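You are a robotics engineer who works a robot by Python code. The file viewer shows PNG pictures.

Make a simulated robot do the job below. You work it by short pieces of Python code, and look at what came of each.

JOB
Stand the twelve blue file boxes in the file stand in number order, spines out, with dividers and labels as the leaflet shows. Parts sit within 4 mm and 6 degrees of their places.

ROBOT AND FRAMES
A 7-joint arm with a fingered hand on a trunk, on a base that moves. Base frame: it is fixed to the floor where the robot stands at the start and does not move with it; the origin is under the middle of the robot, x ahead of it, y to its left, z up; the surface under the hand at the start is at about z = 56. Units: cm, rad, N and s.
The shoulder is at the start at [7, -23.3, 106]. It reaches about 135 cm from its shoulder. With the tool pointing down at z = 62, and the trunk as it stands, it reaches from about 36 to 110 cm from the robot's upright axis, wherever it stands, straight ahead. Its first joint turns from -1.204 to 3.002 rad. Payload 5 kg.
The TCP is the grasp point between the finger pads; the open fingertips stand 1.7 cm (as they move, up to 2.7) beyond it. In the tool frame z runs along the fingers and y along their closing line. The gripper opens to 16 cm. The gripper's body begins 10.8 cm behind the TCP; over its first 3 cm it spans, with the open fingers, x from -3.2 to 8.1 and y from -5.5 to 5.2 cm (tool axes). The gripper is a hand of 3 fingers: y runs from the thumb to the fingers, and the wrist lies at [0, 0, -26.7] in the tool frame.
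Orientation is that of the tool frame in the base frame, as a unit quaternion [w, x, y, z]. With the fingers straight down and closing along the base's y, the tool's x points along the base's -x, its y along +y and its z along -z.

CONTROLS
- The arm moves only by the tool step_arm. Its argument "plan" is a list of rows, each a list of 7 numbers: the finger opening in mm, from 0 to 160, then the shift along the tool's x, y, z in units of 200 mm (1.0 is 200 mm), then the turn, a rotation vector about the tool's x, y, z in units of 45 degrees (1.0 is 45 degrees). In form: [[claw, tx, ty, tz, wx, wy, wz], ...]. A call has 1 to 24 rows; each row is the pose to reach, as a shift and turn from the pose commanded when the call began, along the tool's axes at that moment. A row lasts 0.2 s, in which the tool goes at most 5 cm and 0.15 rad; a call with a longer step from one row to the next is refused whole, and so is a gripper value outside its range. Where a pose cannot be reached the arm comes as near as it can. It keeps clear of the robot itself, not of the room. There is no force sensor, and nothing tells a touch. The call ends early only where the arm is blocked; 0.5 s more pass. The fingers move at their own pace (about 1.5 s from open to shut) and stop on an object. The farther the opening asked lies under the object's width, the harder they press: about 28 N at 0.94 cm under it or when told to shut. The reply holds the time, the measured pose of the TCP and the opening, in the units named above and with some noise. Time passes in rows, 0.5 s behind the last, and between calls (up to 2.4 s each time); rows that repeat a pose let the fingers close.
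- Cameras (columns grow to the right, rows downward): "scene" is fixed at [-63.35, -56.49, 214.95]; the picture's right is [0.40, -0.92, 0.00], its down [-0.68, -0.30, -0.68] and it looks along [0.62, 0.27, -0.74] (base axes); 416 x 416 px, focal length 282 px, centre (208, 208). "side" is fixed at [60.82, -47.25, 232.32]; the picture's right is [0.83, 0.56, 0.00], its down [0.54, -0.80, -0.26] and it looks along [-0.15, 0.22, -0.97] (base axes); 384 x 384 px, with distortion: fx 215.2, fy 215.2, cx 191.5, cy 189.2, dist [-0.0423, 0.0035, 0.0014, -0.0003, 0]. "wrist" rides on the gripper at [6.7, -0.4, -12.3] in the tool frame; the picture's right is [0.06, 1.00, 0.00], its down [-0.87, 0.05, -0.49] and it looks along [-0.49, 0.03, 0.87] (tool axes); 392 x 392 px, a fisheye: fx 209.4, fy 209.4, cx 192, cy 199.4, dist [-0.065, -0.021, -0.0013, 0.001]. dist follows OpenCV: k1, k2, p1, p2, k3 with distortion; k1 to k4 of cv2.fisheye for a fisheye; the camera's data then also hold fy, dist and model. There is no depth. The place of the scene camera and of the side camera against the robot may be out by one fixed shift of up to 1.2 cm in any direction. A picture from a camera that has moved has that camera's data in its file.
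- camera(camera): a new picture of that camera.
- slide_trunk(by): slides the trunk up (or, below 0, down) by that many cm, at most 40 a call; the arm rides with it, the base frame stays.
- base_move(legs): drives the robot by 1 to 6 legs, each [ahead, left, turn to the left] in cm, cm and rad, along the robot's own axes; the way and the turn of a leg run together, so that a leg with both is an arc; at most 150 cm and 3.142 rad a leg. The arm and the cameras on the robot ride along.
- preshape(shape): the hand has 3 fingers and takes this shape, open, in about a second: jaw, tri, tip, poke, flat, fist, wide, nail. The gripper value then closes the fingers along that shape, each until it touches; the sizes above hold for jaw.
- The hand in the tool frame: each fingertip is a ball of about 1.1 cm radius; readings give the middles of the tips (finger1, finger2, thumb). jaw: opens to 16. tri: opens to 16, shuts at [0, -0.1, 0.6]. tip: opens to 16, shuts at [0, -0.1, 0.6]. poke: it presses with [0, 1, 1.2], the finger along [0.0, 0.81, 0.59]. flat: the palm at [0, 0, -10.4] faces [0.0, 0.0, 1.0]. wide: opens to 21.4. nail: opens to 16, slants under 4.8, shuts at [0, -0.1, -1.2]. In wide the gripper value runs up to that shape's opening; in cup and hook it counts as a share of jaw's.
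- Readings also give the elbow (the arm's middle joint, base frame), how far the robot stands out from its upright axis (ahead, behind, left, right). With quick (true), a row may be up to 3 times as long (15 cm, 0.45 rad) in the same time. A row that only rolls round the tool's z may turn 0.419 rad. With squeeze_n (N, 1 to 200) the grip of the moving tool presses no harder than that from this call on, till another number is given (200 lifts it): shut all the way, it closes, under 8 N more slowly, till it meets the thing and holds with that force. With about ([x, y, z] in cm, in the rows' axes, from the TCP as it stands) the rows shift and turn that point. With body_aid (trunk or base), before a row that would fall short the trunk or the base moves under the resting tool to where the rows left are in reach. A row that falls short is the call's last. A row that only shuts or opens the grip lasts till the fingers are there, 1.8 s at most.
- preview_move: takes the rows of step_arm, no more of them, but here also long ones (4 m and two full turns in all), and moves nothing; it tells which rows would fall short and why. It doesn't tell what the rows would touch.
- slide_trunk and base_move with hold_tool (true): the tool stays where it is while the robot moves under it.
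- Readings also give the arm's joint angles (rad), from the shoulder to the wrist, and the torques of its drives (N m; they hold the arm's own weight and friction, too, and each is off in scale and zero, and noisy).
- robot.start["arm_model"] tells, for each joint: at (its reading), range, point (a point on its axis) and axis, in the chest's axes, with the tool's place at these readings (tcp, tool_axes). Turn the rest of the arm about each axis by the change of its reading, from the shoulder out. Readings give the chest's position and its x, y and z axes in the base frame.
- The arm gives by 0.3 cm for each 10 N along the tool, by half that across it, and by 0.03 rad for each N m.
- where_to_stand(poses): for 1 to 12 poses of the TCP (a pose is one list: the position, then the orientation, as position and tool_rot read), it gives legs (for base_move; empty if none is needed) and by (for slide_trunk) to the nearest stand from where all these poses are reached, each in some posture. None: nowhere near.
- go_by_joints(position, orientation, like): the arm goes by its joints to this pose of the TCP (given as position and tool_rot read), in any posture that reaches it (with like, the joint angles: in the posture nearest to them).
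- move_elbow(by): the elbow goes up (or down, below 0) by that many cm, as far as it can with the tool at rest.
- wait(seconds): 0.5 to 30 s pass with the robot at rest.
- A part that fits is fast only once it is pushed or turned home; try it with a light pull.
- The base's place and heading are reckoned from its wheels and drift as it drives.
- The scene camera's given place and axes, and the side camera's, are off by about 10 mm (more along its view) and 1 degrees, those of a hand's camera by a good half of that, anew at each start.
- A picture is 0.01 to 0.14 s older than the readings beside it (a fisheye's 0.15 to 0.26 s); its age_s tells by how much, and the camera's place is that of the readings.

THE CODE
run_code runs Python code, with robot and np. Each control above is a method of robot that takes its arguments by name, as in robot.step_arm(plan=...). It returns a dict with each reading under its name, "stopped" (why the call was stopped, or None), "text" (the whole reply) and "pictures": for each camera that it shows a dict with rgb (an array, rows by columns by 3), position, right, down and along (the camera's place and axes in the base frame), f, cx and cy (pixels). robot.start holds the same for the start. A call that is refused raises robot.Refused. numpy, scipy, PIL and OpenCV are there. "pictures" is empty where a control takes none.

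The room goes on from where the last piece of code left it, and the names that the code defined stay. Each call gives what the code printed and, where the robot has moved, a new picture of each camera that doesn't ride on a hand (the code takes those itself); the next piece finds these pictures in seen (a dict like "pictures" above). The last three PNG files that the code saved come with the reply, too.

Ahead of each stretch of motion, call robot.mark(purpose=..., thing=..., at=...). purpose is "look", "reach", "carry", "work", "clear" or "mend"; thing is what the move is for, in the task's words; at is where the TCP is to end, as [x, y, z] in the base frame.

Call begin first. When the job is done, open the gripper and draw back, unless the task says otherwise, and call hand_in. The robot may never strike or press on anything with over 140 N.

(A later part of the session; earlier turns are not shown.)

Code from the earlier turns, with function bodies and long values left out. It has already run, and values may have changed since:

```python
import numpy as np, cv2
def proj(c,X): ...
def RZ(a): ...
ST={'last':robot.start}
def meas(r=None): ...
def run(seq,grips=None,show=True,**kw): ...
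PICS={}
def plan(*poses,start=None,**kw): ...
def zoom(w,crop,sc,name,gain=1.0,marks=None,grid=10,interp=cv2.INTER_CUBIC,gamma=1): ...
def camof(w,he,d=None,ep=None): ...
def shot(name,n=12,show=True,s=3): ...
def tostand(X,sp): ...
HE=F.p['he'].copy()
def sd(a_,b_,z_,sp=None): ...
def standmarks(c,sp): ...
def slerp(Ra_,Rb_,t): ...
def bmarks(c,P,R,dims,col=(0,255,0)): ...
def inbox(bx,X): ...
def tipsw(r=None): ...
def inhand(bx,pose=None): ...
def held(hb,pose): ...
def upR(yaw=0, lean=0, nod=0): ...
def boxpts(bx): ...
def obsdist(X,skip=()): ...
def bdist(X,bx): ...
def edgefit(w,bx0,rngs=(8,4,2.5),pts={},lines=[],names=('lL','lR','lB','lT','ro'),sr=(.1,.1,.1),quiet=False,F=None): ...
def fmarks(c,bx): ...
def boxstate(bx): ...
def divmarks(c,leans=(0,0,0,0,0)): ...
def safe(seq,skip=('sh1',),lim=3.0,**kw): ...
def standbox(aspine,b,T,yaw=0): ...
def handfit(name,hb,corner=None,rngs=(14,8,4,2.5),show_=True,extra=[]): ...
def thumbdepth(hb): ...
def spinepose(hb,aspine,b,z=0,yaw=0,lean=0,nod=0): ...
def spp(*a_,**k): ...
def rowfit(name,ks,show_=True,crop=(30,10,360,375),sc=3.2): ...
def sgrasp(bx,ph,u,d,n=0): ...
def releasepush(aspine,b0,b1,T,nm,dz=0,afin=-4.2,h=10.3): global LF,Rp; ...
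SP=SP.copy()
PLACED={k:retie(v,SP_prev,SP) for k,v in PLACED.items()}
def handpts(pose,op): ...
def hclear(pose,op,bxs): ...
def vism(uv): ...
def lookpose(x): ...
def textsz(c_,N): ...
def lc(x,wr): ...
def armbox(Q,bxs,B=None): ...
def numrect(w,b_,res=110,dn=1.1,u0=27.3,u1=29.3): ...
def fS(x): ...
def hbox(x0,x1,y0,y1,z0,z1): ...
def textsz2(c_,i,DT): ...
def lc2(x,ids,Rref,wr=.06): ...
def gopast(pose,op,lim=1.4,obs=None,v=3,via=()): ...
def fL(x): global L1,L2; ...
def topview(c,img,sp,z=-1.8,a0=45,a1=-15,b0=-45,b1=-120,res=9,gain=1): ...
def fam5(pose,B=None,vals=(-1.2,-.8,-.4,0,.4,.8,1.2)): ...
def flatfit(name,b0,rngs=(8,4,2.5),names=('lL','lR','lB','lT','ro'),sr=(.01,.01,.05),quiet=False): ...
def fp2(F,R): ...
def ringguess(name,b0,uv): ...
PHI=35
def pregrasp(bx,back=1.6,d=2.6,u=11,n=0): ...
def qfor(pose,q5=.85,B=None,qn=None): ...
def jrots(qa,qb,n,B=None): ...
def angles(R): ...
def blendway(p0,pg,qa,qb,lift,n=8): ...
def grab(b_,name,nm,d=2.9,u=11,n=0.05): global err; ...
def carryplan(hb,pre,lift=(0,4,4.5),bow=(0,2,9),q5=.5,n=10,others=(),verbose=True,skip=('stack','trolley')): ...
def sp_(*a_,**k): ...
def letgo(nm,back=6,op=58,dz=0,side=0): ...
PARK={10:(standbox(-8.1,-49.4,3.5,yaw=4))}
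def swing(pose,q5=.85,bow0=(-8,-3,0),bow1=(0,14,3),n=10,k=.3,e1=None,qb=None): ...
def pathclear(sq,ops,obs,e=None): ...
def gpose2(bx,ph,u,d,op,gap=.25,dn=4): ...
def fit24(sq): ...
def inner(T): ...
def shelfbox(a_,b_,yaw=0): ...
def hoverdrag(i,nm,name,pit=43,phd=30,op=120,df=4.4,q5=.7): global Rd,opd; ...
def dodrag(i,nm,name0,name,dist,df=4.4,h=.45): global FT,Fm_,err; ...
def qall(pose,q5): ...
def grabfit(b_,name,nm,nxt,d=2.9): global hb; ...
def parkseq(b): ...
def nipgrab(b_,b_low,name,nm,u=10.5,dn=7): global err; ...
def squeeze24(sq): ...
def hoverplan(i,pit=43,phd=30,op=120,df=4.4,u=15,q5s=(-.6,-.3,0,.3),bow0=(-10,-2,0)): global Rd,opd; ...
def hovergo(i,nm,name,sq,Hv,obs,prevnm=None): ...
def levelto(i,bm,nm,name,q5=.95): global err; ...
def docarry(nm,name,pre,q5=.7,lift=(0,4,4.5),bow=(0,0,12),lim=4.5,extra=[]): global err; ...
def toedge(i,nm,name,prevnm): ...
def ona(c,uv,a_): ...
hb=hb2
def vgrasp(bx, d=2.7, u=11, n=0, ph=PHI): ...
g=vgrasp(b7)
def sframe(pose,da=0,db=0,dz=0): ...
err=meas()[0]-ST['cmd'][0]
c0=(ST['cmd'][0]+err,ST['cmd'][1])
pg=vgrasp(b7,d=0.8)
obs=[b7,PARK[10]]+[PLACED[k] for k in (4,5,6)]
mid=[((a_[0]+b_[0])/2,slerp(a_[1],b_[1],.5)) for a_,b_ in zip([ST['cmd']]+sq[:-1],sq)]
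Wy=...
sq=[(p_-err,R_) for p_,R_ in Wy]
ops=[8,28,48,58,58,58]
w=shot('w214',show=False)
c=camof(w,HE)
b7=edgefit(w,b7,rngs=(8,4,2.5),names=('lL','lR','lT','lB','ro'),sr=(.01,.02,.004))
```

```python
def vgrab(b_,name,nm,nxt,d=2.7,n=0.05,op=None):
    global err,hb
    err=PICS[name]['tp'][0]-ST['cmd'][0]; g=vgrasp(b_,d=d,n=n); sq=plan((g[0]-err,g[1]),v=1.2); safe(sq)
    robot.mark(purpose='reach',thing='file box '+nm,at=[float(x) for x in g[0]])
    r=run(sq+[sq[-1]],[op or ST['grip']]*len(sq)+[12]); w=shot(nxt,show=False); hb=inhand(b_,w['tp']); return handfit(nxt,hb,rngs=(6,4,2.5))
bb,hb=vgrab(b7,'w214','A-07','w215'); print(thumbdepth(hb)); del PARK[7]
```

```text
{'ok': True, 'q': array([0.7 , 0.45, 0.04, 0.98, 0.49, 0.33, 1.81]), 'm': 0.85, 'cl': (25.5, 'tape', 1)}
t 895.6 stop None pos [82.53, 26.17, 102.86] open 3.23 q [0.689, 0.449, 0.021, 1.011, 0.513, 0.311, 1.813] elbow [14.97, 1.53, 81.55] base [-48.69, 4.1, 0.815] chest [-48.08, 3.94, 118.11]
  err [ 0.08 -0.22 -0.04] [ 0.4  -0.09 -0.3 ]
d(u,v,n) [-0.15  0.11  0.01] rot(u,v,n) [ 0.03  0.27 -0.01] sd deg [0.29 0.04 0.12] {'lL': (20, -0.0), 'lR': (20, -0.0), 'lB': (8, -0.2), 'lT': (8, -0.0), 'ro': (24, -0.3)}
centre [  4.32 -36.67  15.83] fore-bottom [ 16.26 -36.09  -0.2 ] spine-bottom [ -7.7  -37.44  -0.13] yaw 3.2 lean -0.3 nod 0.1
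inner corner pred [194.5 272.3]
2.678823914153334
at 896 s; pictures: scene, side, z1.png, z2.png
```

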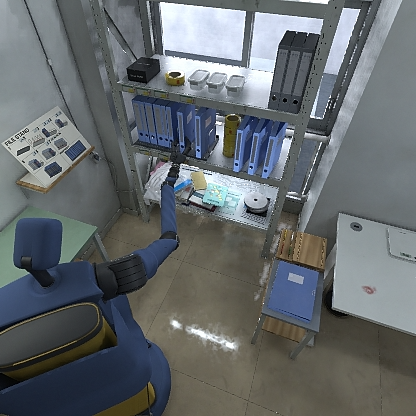

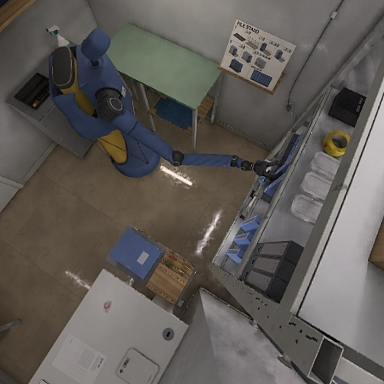

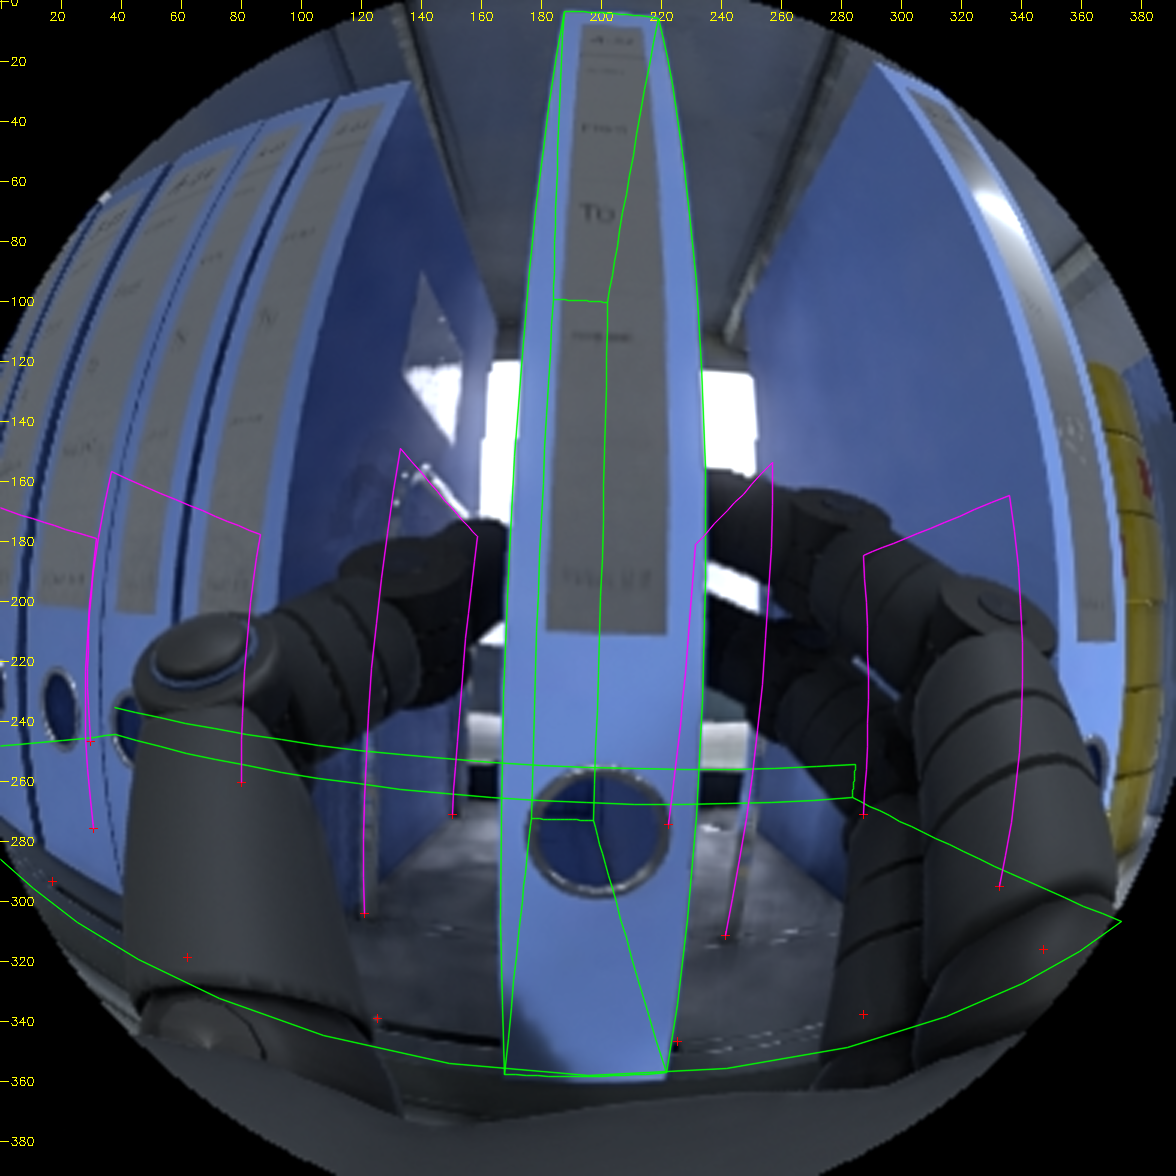

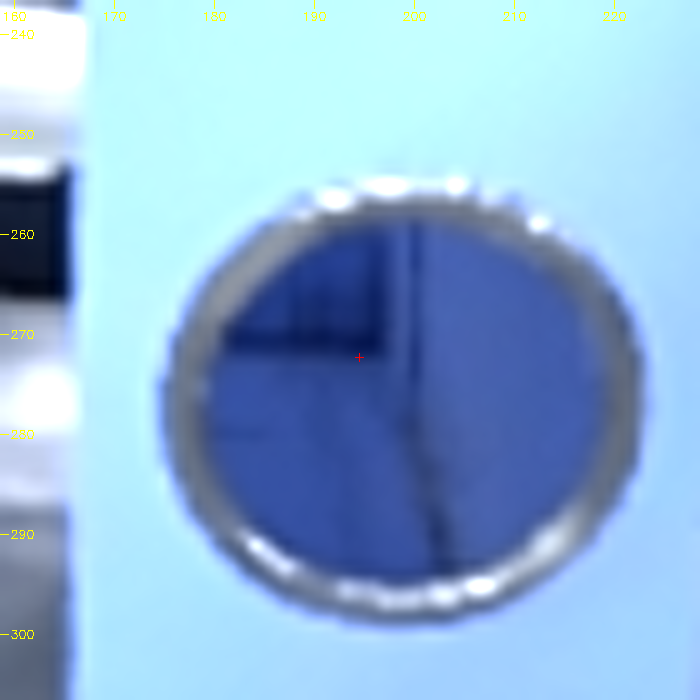

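```python
bb,hb=handfit('w215',hb,corner=(197.2,272.3),rngs=(4,2.5),show_=False)
for nm_,fn in (('w214','z1.png'),('w215','z2.png')):
    w=PICS[nm_]; c=camof(w,HE); zoom(w,(100,230,280,360),6,fn,marks=standmarks(c,SP)+divmarks(c,(0,3,3,3,-3)),gain=2.2,grid=10)
```

```text
d(u,v,n) [-0. -0. -0.] rot(u,v,n) [-1.12 -0.    0.02] sd deg [0.13 0.04 0.08] {'lL': (20, -0.0), 'lR': (20, -0.0), 'lB': (8, -0.2), 'lT': (8, 0.0), 'ro': (24, -0.3)}
centre [  4.33 -36.9   15.84] fore-bottom [ 16.29 -36.55  -0.19] spine-bottom [ -7.69 -37.43  -0.13] yaw 2.1 lean -0.3 nod 0.1
at 896 s; pictures: z1.png, z2.png
```

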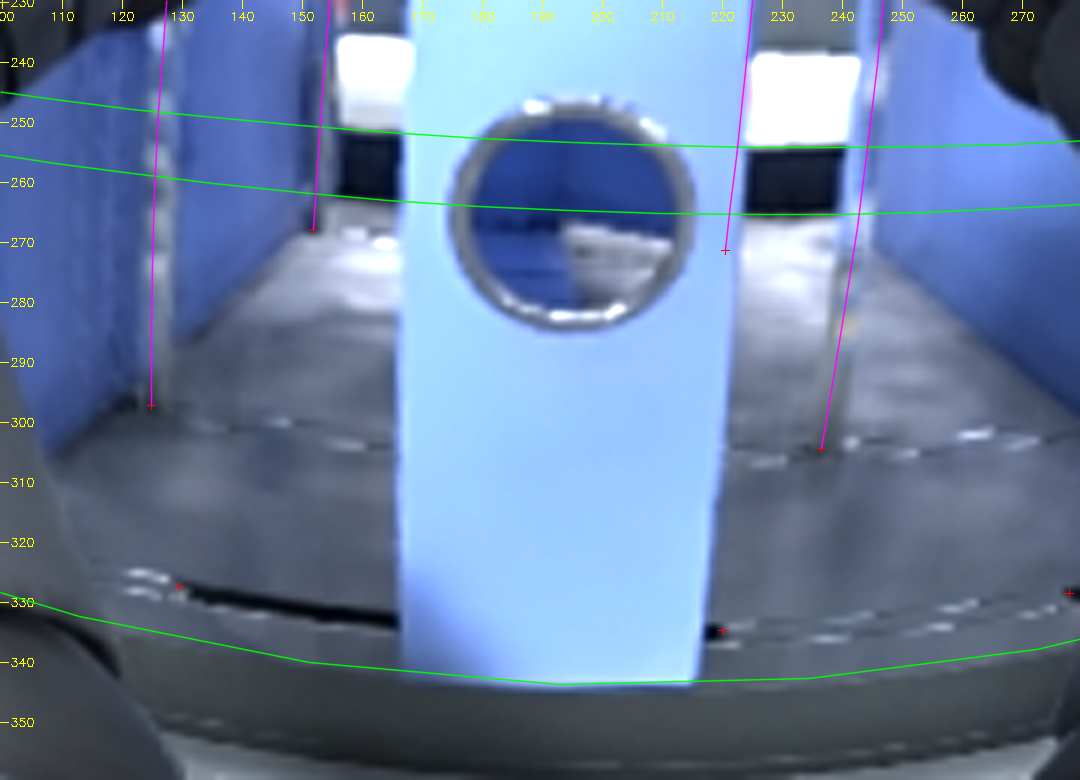

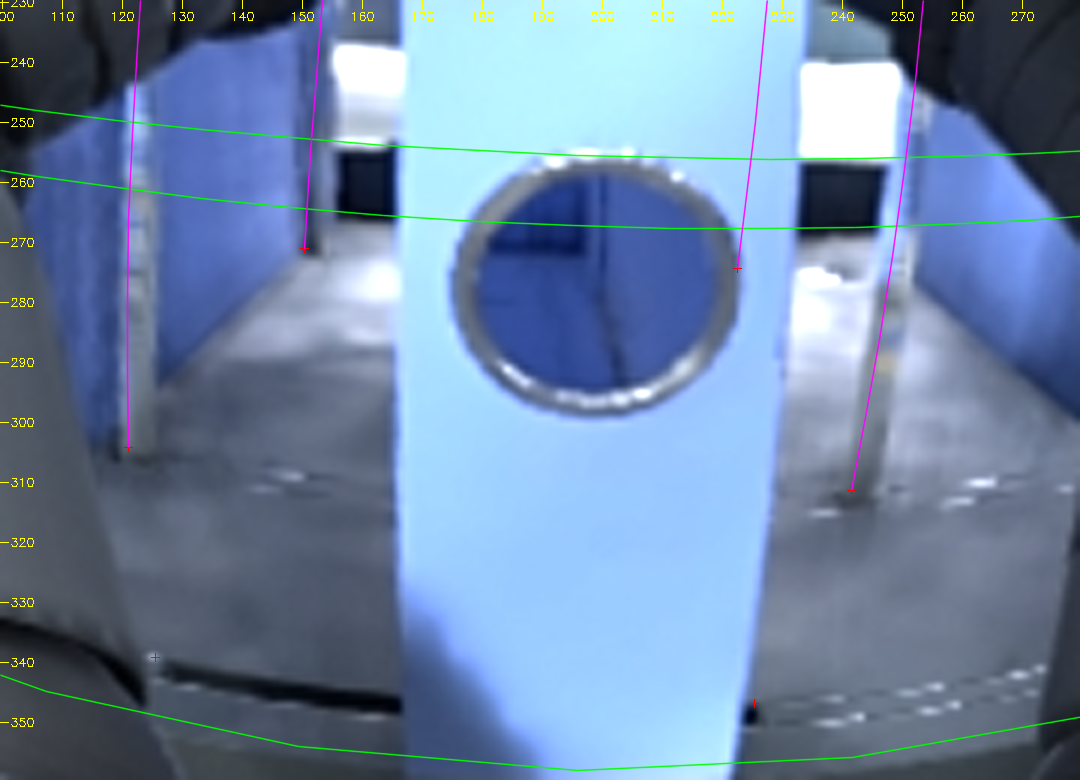

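```python
err=PICS['w215']['tp'][0]-ST['cmd'][0]; td=thumbdepth(hb); asp=-5.55-td
W=[spp(-7.9,-36.6,.25,yaw=2.1,nod=-.3),spp(-8.2,-35.0,.3,yaw=1.8,nod=-.5),spp(asp-.05,-33.4,.3,yaw=1.2,nod=-.5),spp(asp,-32.45,.15,yaw=.7,nod=-.2),spp(asp,-32.2,-.12,yaw=.5,nod=.1)]
ft=np.array(ST['last']['fingertips']); print(tostand(W[-1][0]+err+ft@W[-1][1].T,SP).round(2).tolist())
safe(W); pathclear(W,33,[PLACED[5],PLACED[6],PARK[10]],err)
robot.mark(purpose='carry',thing='file box A-07',at=[float(x) for x in W[-1][0]+err])
r=run(W,12); bb,hb2=handfit('w216',hb,rngs=(6,4,2.5)); print(tostand(tipsw(),SP).round(2))
```

```text
[[-6.15, -34.7, 12.27], [-4.51, -34.7, 9.82], [-5.55, -29.5, 10.97]]
{'ok': True, 'q': array([ 0.76,  0.39, -0.01,  0.91,  0.57,  0.35,  1.79]), 'm': 0.79, 'cl': (26.4, 'tape', 0)}
hand clear [3.5, 2.2, 1.0, 0.4, 0.3]
t 897.0 stop None pos [81.61, 31.2, 102.94] open 3.17 q [0.75, 0.384, -0.007, 0.949, 0.571, 0.34, 1.768] elbow [14.2, 6.21, 82.79] base [-48.69, 4.09, 0.815] chest [-48.01, 4.01, 118.0]
  err [ 0.02 -0.24  0.03] [ 0.02 -0.25 -0.21]
d(u,v,n) [ 0.03  0.03 -0.03] rot(u,v,n) [ 0.02  0.31 -0.74] sd deg [0.28 0.04 0.11] {'lL': (20, 0.0), 'lR': (20, 0.1), 'lB': (8, -0.1), 'lT': (8, -0.0), 'ro': (24, -0.2)}
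centre [  3.84 -32.04  15.87] fore-bottom [ 15.67 -32.05  -0.25] spine-bottom [ -8.32 -32.21  -0.01] yaw 0.4 lean -0.3 nod 0.6
inner corner pred [197.3 274. ]
[[ -6.21 -34.74  12.36]
 [ -4.52 -34.77   9.93]
 [ -5.59 -29.55  11.06]]
at 897 s; pictures: scene, side, z1.png, z2.png
```

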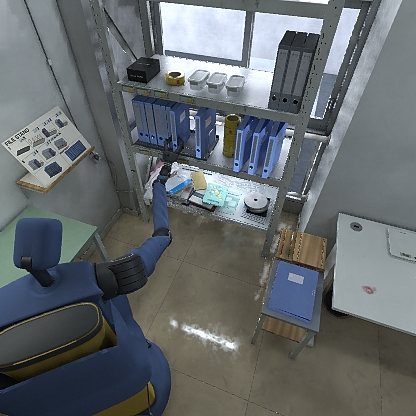

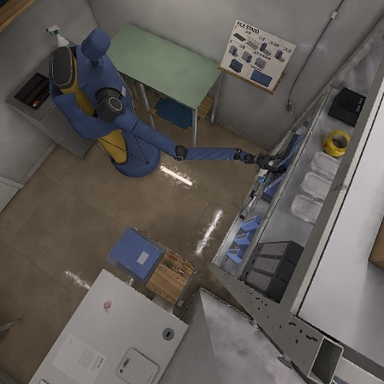

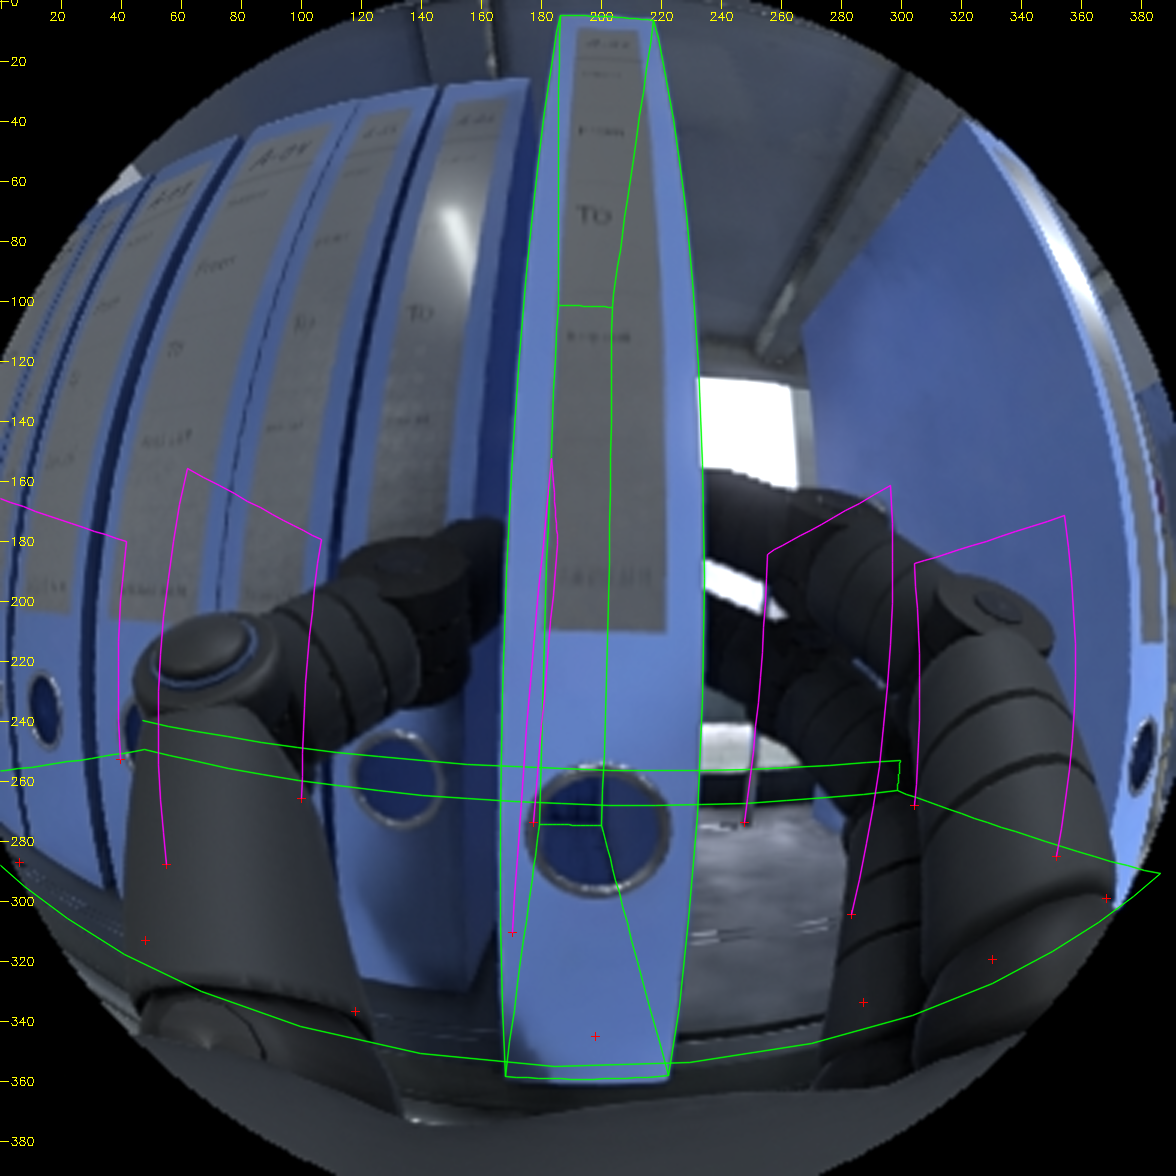

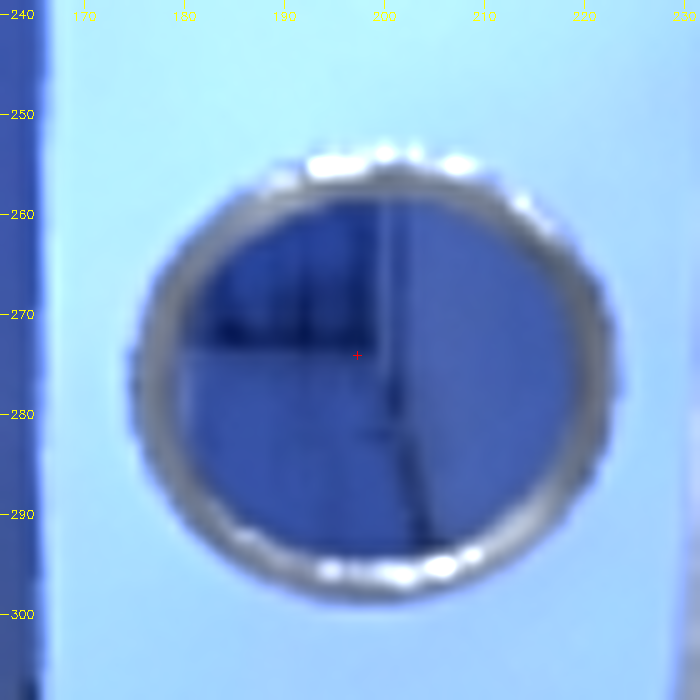

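```python
r=releasepush(-8.3,-32.7,-32.7,3.0,'A-07',dz=0.1)
rowfit('w217',[6,7])
```

```text
{'ok': True, 'q': array([0.65, 0.36, 0.01, 1.12, 0.6 , 0.26, 1.69]), 'm': 0.76, 'cl': (28.8, 'green', 3)}
before push [[-12.01, -32.46, 12.76], [-10.27, -32.47, 10.35], [-11.32, -30.12, 11.41]]
{'ok': True, 'q': array([0.76, 0.37, 0.01, 0.93, 0.57, 0.35, 1.74]), 'm': 0.77, 'cl': (29.0, 'green', 4)}
t 902.4 stop None pos [80.87, 31.71, 103.41] open 0.78 q [0.744, 0.375, -0.009, 0.974, 0.581, 0.321, 1.738] elbow [14.12, 6.5, 82.2] base [-48.7, 4.1, 0.815] chest [-48.24, 4.03, 118.08]
  err [-0.11 -0.24  0.14] [ 0.02 -0.02  0.33]
after push [[-6.95, -33.05, 12.83], [-5.21, -33.01, 10.44], [-6.25, -30.03, 11.57]] [9.6 4.2 2.1]
6 spine bottom a -4.31 b -27.45 (off +0.30) z -0.15 | top off +0.47
7 spine bottom a -3.87 b -32.25 (off -0.00) z -0.15 | top off +0.06
at 902 s; pictures: scene, side, z1.png
```

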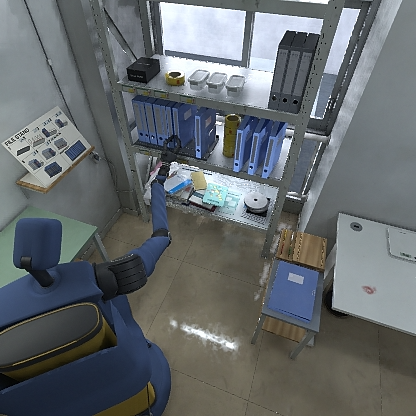

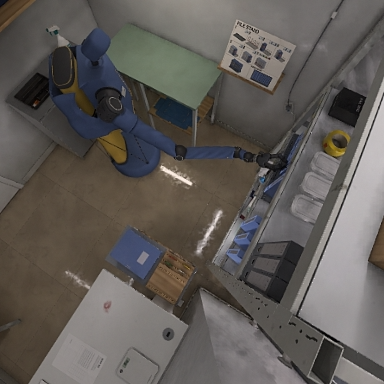

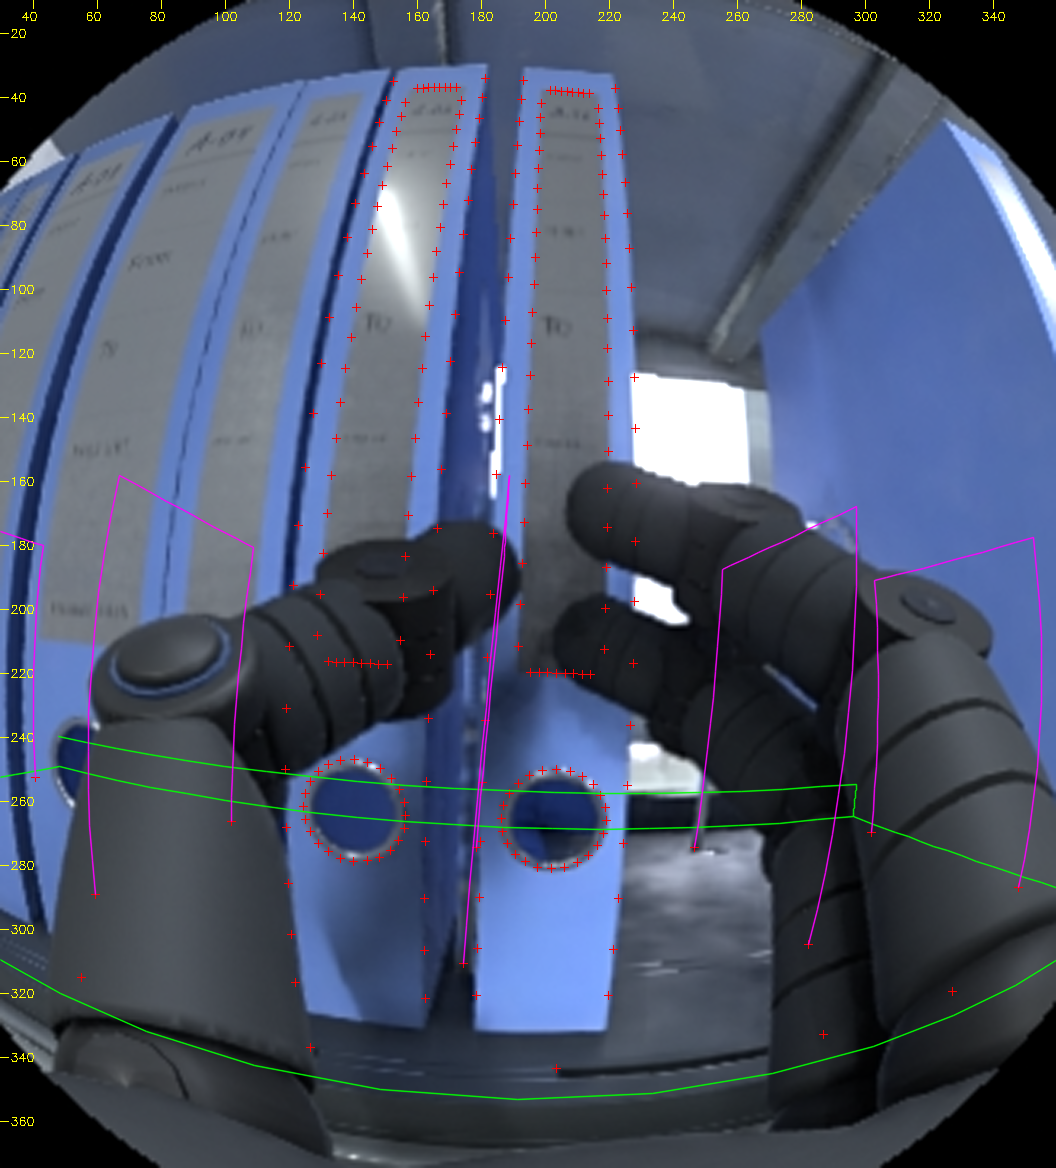

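```python
PLACED[7]=standbox(-4.2,-32.25,3.5)
def toparked(k,op=50,d=.8,back=4.6,prevop=None):
    global err
    bx=PARK[k]; s_=tostand(bx[0]+bx[1]@[-16,12,0],SP)[0]; bx=(standbox(s_[0],s_[1],3.5)[0]+[0,0,-1.8 if k!=10 else 0],upR(0),bx[2]) if k!=10 else bx
    err=meas()[0]-ST['cmd'][0]; c0=(ST['cmd'][0]+err,ST['cmd'][1]); pg=vgrasp(bx,d=d); s0=tostand(c0[0],SP)[0]; s1=tostand(pg[0],SP)[0]; am=s1[0]-back; db=s1[1]-s0[1]
    P=lambda a_,fb,fz,fr:(sd(a_,s0[1]+db*fb,s0[2]+(s1[2]-s0[2])*fz,SP),slerp(c0[1],pg[1],fr))
    Wy=[P(s0[0]-3.5,.01,0,.05),P(am+1.5,.15,.1,.25),P(am-1,.5,.5,.6),P(am-.6,.85,.9,.9),P(am+1,.985,1,1),pg]
    sq=plan(*[(p_-err,R_) for p_,R_ in Wy]); ops=list(np.interp(np.arange(len(sq)),[0,2,6],[ST['grip'],ST['grip'],op])); obs=[v for j,v in PARK.items() if j!=k]+[bx]+list(PLACED.values())
    o=safe(sq); cl=pathclear(sq,ops,obs,err); print(len(sq),o['Q'][:,4].min(),o['Q'][:,4].max(),armbox(o['Q'],obs)); return bx,pg,sq,ops,cl
b8,pg,sq,ops,cl=toparked(8)
print([tostand(p_,SP)[0].round(1).tolist() for p_,R_ in sq])
g=vgrasp(b8); print([hclear(g,op,[PARK[11]]) for op in (58,50,44,33)])
```

```text
{'ok': True, 'q': array([0.17, 0.74, 0.39, 1.23, 0.43, 0.27, 2.14]), 'm': 0.78, 'cl': (17.8, 'tape', 13)}
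hand clear [2.2, 5.8, 7.6, 5.4, 5.3, 6.5, 7.4, 8.7, 8.3, 4.8, 2.3, 1.5, 0.7, 0.9]
14 0.4346669346733669 0.6114806030150757 17.4
[[-8.6, -31.5, 11.1], [-12.1, -33.8, 11.1], [-14.0, -37.7, 10.9], [-14.9, -41.9, 10.7], [-15.7, -46.2, 10.5], [-16.3, -50.5, 10.2], [-16.7, -54.8, 9.9], [-16.8, -59.1, 9.7], [-16.8, -63.5, 9.4], [-16.5, -67.8, 9.1], [-16.1, -72.1, 8.9], [-15.2, -76.4, 8.8], [-12.6, -77.5, 8.7], [-11.1, -77.7, 8.7]]
[np.float64(1.1), np.float64(1.2), np.float64(1.3), np.float64(1.4)]
at 902 s; pictures: none, as the robot has not moved
```

```python
def parkedgo(k,name,op=56):
    bx,pg,sq,ops,cl=toparked(k,op=op); assert cl>.6; nm='A-%02d'%k
    robot.mark(purpose='reach',thing='file box '+nm,at=[float(x) for x in pg[0]])
    r=run(sq,ops); w=shot(name,show=False); c=camof(w,HE)
    b_=edgefit(w,bx,rngs=(12,8,4,2.5),names=('lL','lR','lT','lB','ro'),sr=(.01,.02,.004)); boxstate(b_); print(inbox(b_,tipsw()).tolist())
    zoom(w,(0,0,392,392),3,'z1.png',marks=fmarks(c,b_)+bmarks(c,*b_),gain=1.3,grid=20)
    ic=proj(c,b_[0]+b_[1]@np.array(inner(3.5)))[0]; print('inner corner pred',ic.round(1)); x0,y0=int(ic[0])-35,int(ic[1])-35; zoom(w,(x0,y0,x0+70,y0+70),10,'z2.png',marks=[(ic,(255,0,0))],gain=2.3)
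    return b_
b8=parkedgo(8,'w218')
```

```text
{'ok': True, 'q': array([0.17, 0.74, 0.39, 1.23, 0.43, 0.27, 2.14]), 'm': 0.78, 'cl': (17.8, 'tape', 13)}
hand clear [2.2, 5.8, 7.6, 5.4, 5.3, 6.6, 7.3, 8.5, 8.1, 4.5, 2.3, 1.6, 1.0, 1.2]
14 0.4346669346733669 0.6114806030150757 17.4
t 905.8 stop None pos [79.88, -14.54, 100.77] open 5.44 q [0.161, 0.738, 0.387, 1.272, 0.438, 0.253, 2.128] elbow [7.99, -26.25, 78.17] base [-48.7, 4.09, 0.815] chest [-48.08, 3.54, 118.09]
  err [ 0.1   0.05 -0.11] [0.12 0.08 0.02]
d(u,v,n) [-0.09 -0.53  0.04] rot(u,v,n) [ 6.65  0.01 -0.75] sd deg [1.73 0.06 0.16] {'lL': (20, -0.3), 'lR': (20, -0.4), 'lB': (8, -0.3), 'lT': (8, 0.2), 'ro': (24, -0.0)}
centre [  0.99 -76.58  13.95] fore-bottom [ 12.7 -75.2  -2.2] spine-bottom [-11.14 -77.98  -1.89] yaw 6.7 lean -0.0 nod 0.8
[[12.2, -0.7, 1.7], [9.7, 1.1, 1.9], [10.8, 1.0, -5.9]]
inner corner pred [180.3 268.1]
at 906 s; pictures: scene, side, z1.png, z2.png
```

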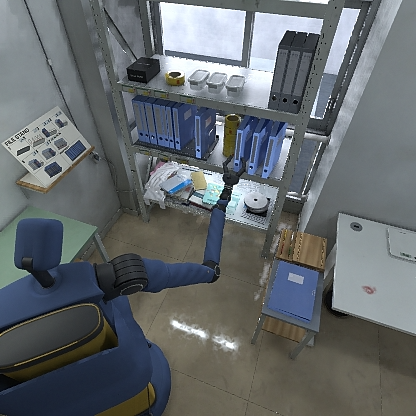

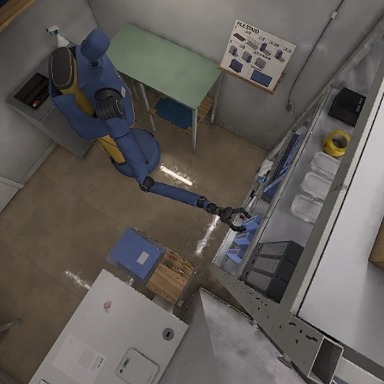

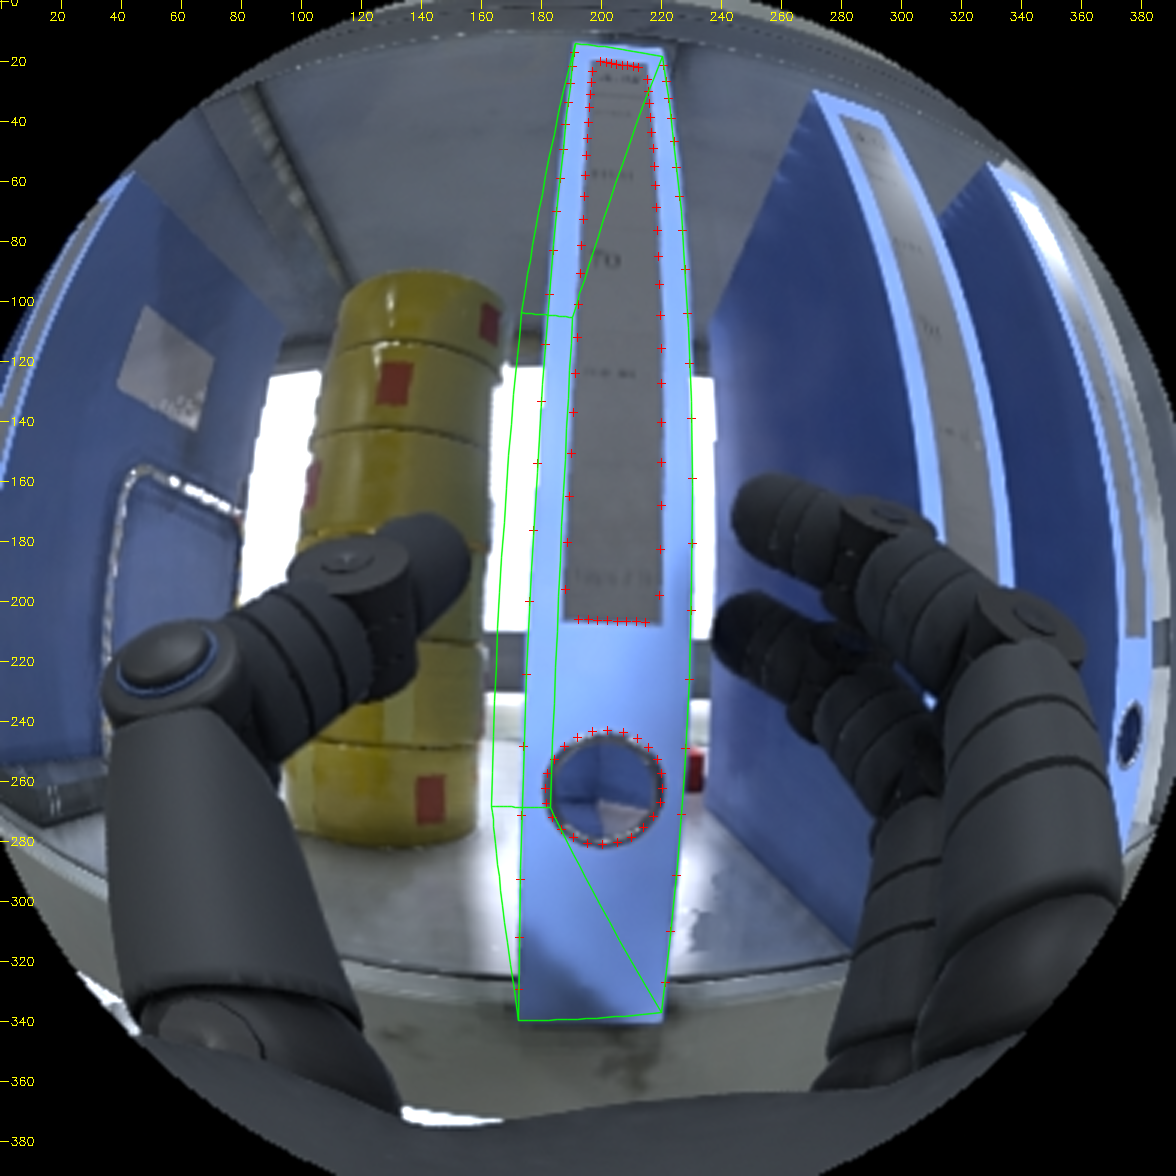

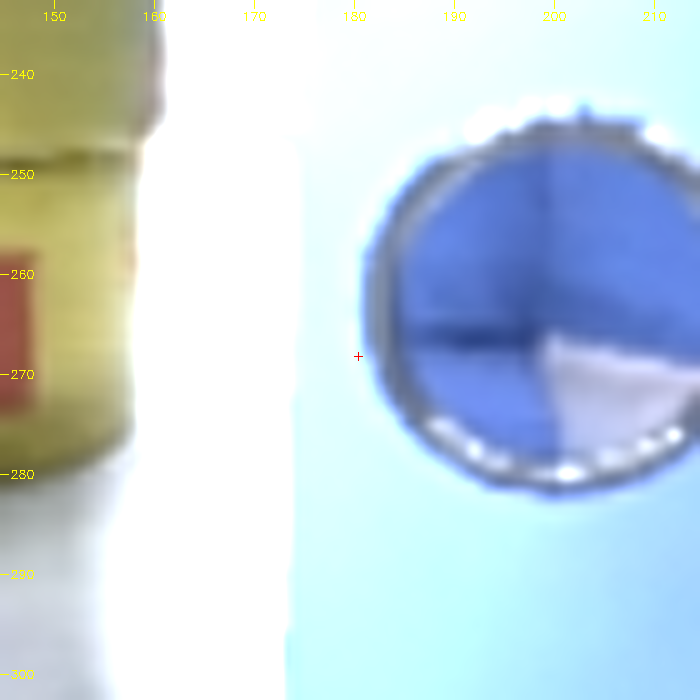

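```python
w=PICS['w218']
b8=edgefit(w,shelfbox(-11.14,-77.98,0),rngs=(4,2.5),names=('lL','lR','lT','lB','ro'),sr=(.1,.02,.004),pts={inner(3.5):(198,267.2)}); boxstate(b8); print(inbox(b8,tipsw()).tolist())
bb,hb=vgrab(b8,'w218','A-08','w219',d=2.9); print(thumbdepth(hb)); del PARK[8]
```

```text
d(u,v,n) [-0.11 -0.25 -0.01] rot(u,v,n) [-0.97  0.07 -0.34] sd deg [0.14 0.07 0.17] {'lL': (20, -0.5), 'lR': (20, -0.5), 'lB': (8, -0.8), 'lT': (8, 0.0), 'ro': (24, -0.0)}
centre [  1.15 -78.17  14.02] fore-bottom [ 13.05 -78.39  -2.05] spine-bottom [-10.95 -77.98  -1.91] yaw -1.0 lean -0.1 nod 0.3
[[12.2, -0.3, 1.8], [9.7, 1.4, 1.7], [10.8, 0.3, -6.0]]
{'ok': True, 'q': array([0.23, 0.76, 0.36, 1.15, 0.43, 0.29, 2.14]), 'm': 0.86, 'cl': (15.3, 'tape', 2)}
t 908.1 stop None pos [82.4, -14.86, 101.07] open 3.27 q [0.225, 0.75, 0.37, 1.196, 0.424, 0.269, 2.117] elbow [9.76, -25.04, 79.52] base [-48.69, 4.1, 0.815] chest [-48.08, 3.57, 118.09]
  err [ 0.04 -0.04  0.03] [0.07 0.26 0.02]
d(u,v,n) [-0.01  0.26  0.1 ] rot(u,v,n) [ 0.1   0.   -0.22] sd deg [0.31 0.06 0.13] {'lL': (20, -0.4), 'lR': (20, -0.4), 'lB': (8, -0.5), 'lT': (8, 0.2), 'ro': (24, -0.3)}
centre [  0.91 -78.24  13.96] fore-bottom [ 12.75 -78.44  -2.15] spine-bottom [-11.25 -78.08  -1.92] yaw -0.9 lean -0.1 nod 0.6
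inner corner pred [194.2 272.3]
3.0256539336860797
at 908 s; pictures: scene, side, z1.png, z2.png
```

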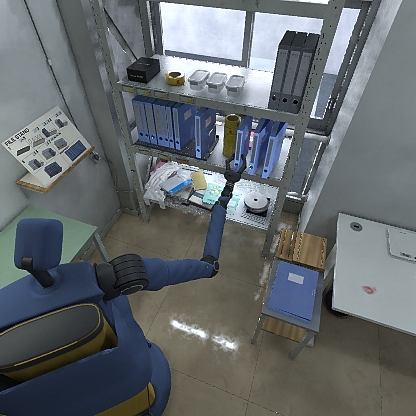

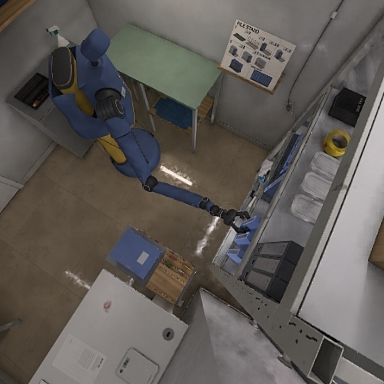

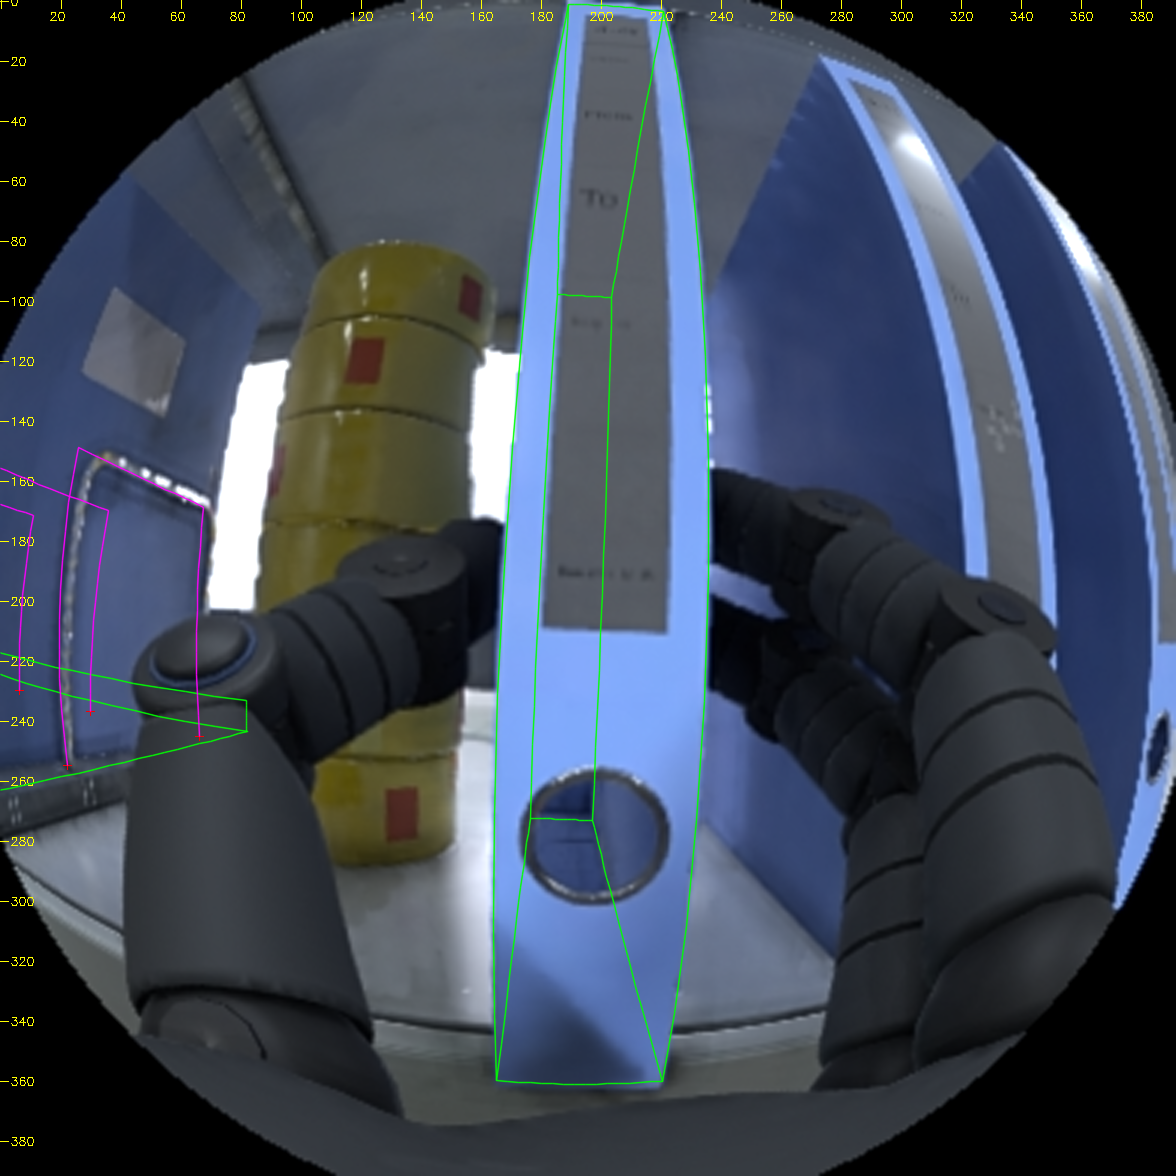

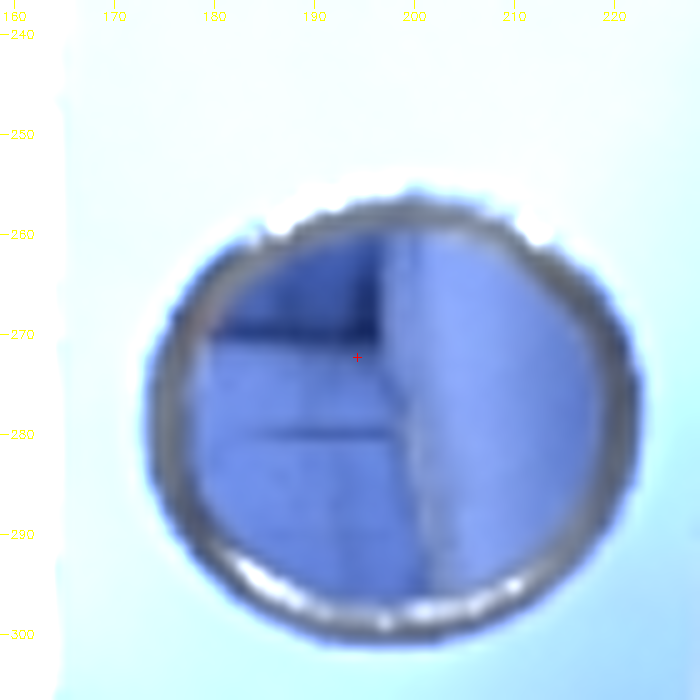

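```python
bb,hb=handfit('w219',hb,corner=(196.7,271.4),rngs=(4,2.5),show_=False); err=PICS['w219']['tp'][0]-ST['cmd'][0]
def shelfcarry(nm,name,b0,b1,endpose=None):
    db=b1-b0
    W=[sp_(11.5,b0,-.3,nod=-2),sp_(4,b0,1.2,nod=-3.5),sp_(-5,b0+.6,2,nod=-4),sp_(-11,b0+.15*db,2.6,nod=-4),sp_(-13.2,b0+.45*db,3,nod=-4),sp_(-13.2,b0+.8*db,3,nod=-4),endpose or sp_(-12.5,b1,3,nod=-4)]
    sq=fit24(plan(*W,v=3.8)); o=safe(sq); oth=list(PARK.values())+list(PLACED.values())
    c1=[round(float(min(bdist(boxpts(held(hb,(p_+err,R_))),b_) for b_ in oth)),1) for p_,R_ in sq]; c2=[obsdist(boxpts(held(hb,(p_+err,R_))),('sh1',)) for p_,R_ in sq]; print(len(sq),c1,c2,o['Q'][:,4].min(),o['Q'][:,4].max()); pathclear(sq,33,oth,err); return sq,min(c1),min(c[0] for c in c2)
sq,m1,m2=shelfcarry('A-08','w220',-78.4,-38.3)
```

```text
d(u,v,n) [-0.01 -0.03 -0.  ] rot(u,v,n) [-0.98  0.01  0.14] sd deg [0.13 0.06 0.13] {'lL': (20, -0.4), 'lR': (20, -0.4), 'lB': (8, -0.7), 'lT': (8, 0.1), 'ro': (24, -0.3)}
centre [  0.91 -78.45  13.99] fore-bottom [ 12.79 -78.85  -2.1 ] spine-bottom [-11.2  -78.08  -1.92] yaw -1.8 lean -0.1 nod 0.4
{'ok': True, 'q': array([0.23, 0.33, 0.07, 1.79, 0.64, 0.12, 1.54]), 'm': 0.61, 'cl': (16.7, 'tape', 0)}
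18 [5.9, 5.8, 5.9, 6.1, 6.4, 7.0, 9.3, 12.5, 15.9, 12.6, 9.5, 6.8, 5.4, 5.1, 4.9, 6.0, 7.7, 8.7] [(0.6, 'tape'), (0.8, 'tape'), (0.7, 'tape'), (0.4, 'tape'), (3.1, 'tape'), (4.8, 'beam'), (4.7, 'beam'), (5.3, 'beam'), (5.9, 'beam'), (6.2, 'beam'), (6.4, 'beam'), (6.5, 'beam'), (6.6, 'beam'), (6.5, 'beam'), (6.4, 'beam'), (6.2, 'beam'), (6.0, 'beam'), (5.9, 'beam')] 0.4199324623115579 0.6409495477386937
hand clear [1.3, 3.2, 5.9, 9.0, 12.5, 16.1, 19.6, 22.7, 25.5, 27.5, 26.7, 26.2, 25.4, 24.9, 24.5, 24.3, 24.5, 24.6]
at 908 s; pictures: none, as the robot has not moved
```

```python
robot.mark(purpose='carry',thing='file box A-08',at=[float(x) for x in spinepose(hb,-8.4,-35.8,0)[0]])
r=run(sq,12); bb,hb2=handfit('w220',hb,extra=[PLACED[7],PARK[10]]); print(thumbdepth(hb2))
```

```text
t 912.1 stop None pos [53.35, 23.07, 104.29] open 3.23 q [0.229, 0.353, 0.023, 1.799, 0.688, 0.099, 1.545] elbow [-1.93, -8.89, 67.78] base [-48.7, 4.09, 0.815] chest [-48.18, 3.78, 118.07]
  err [-0.09  0.05 -0.18] [0.05 0.25 0.03]
d(u,v,n) [0.14 0.07 0.11] rot(u,v,n) [ 0.06  0.95 -2.85] sd deg [0.29 0.04 0.11] {'lL': (20, -0.1), 'lR': (20, -0.0), 'lB': (8, -0.2), 'lT': (8, 0.1), 'ro': (24, -0.1)}
centre [-25.45 -38.23  17.48] fore-bottom [-13.21 -38.48   1.68] spine-bottom [-37.2  -38.51   1.3 ] yaw 0.1 lean -0.9 nod -0.9
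inner corner pred [198.1 278.5]
2.981731688541233
at 912 s; pictures: scene, side, z1.png, z2.png
```

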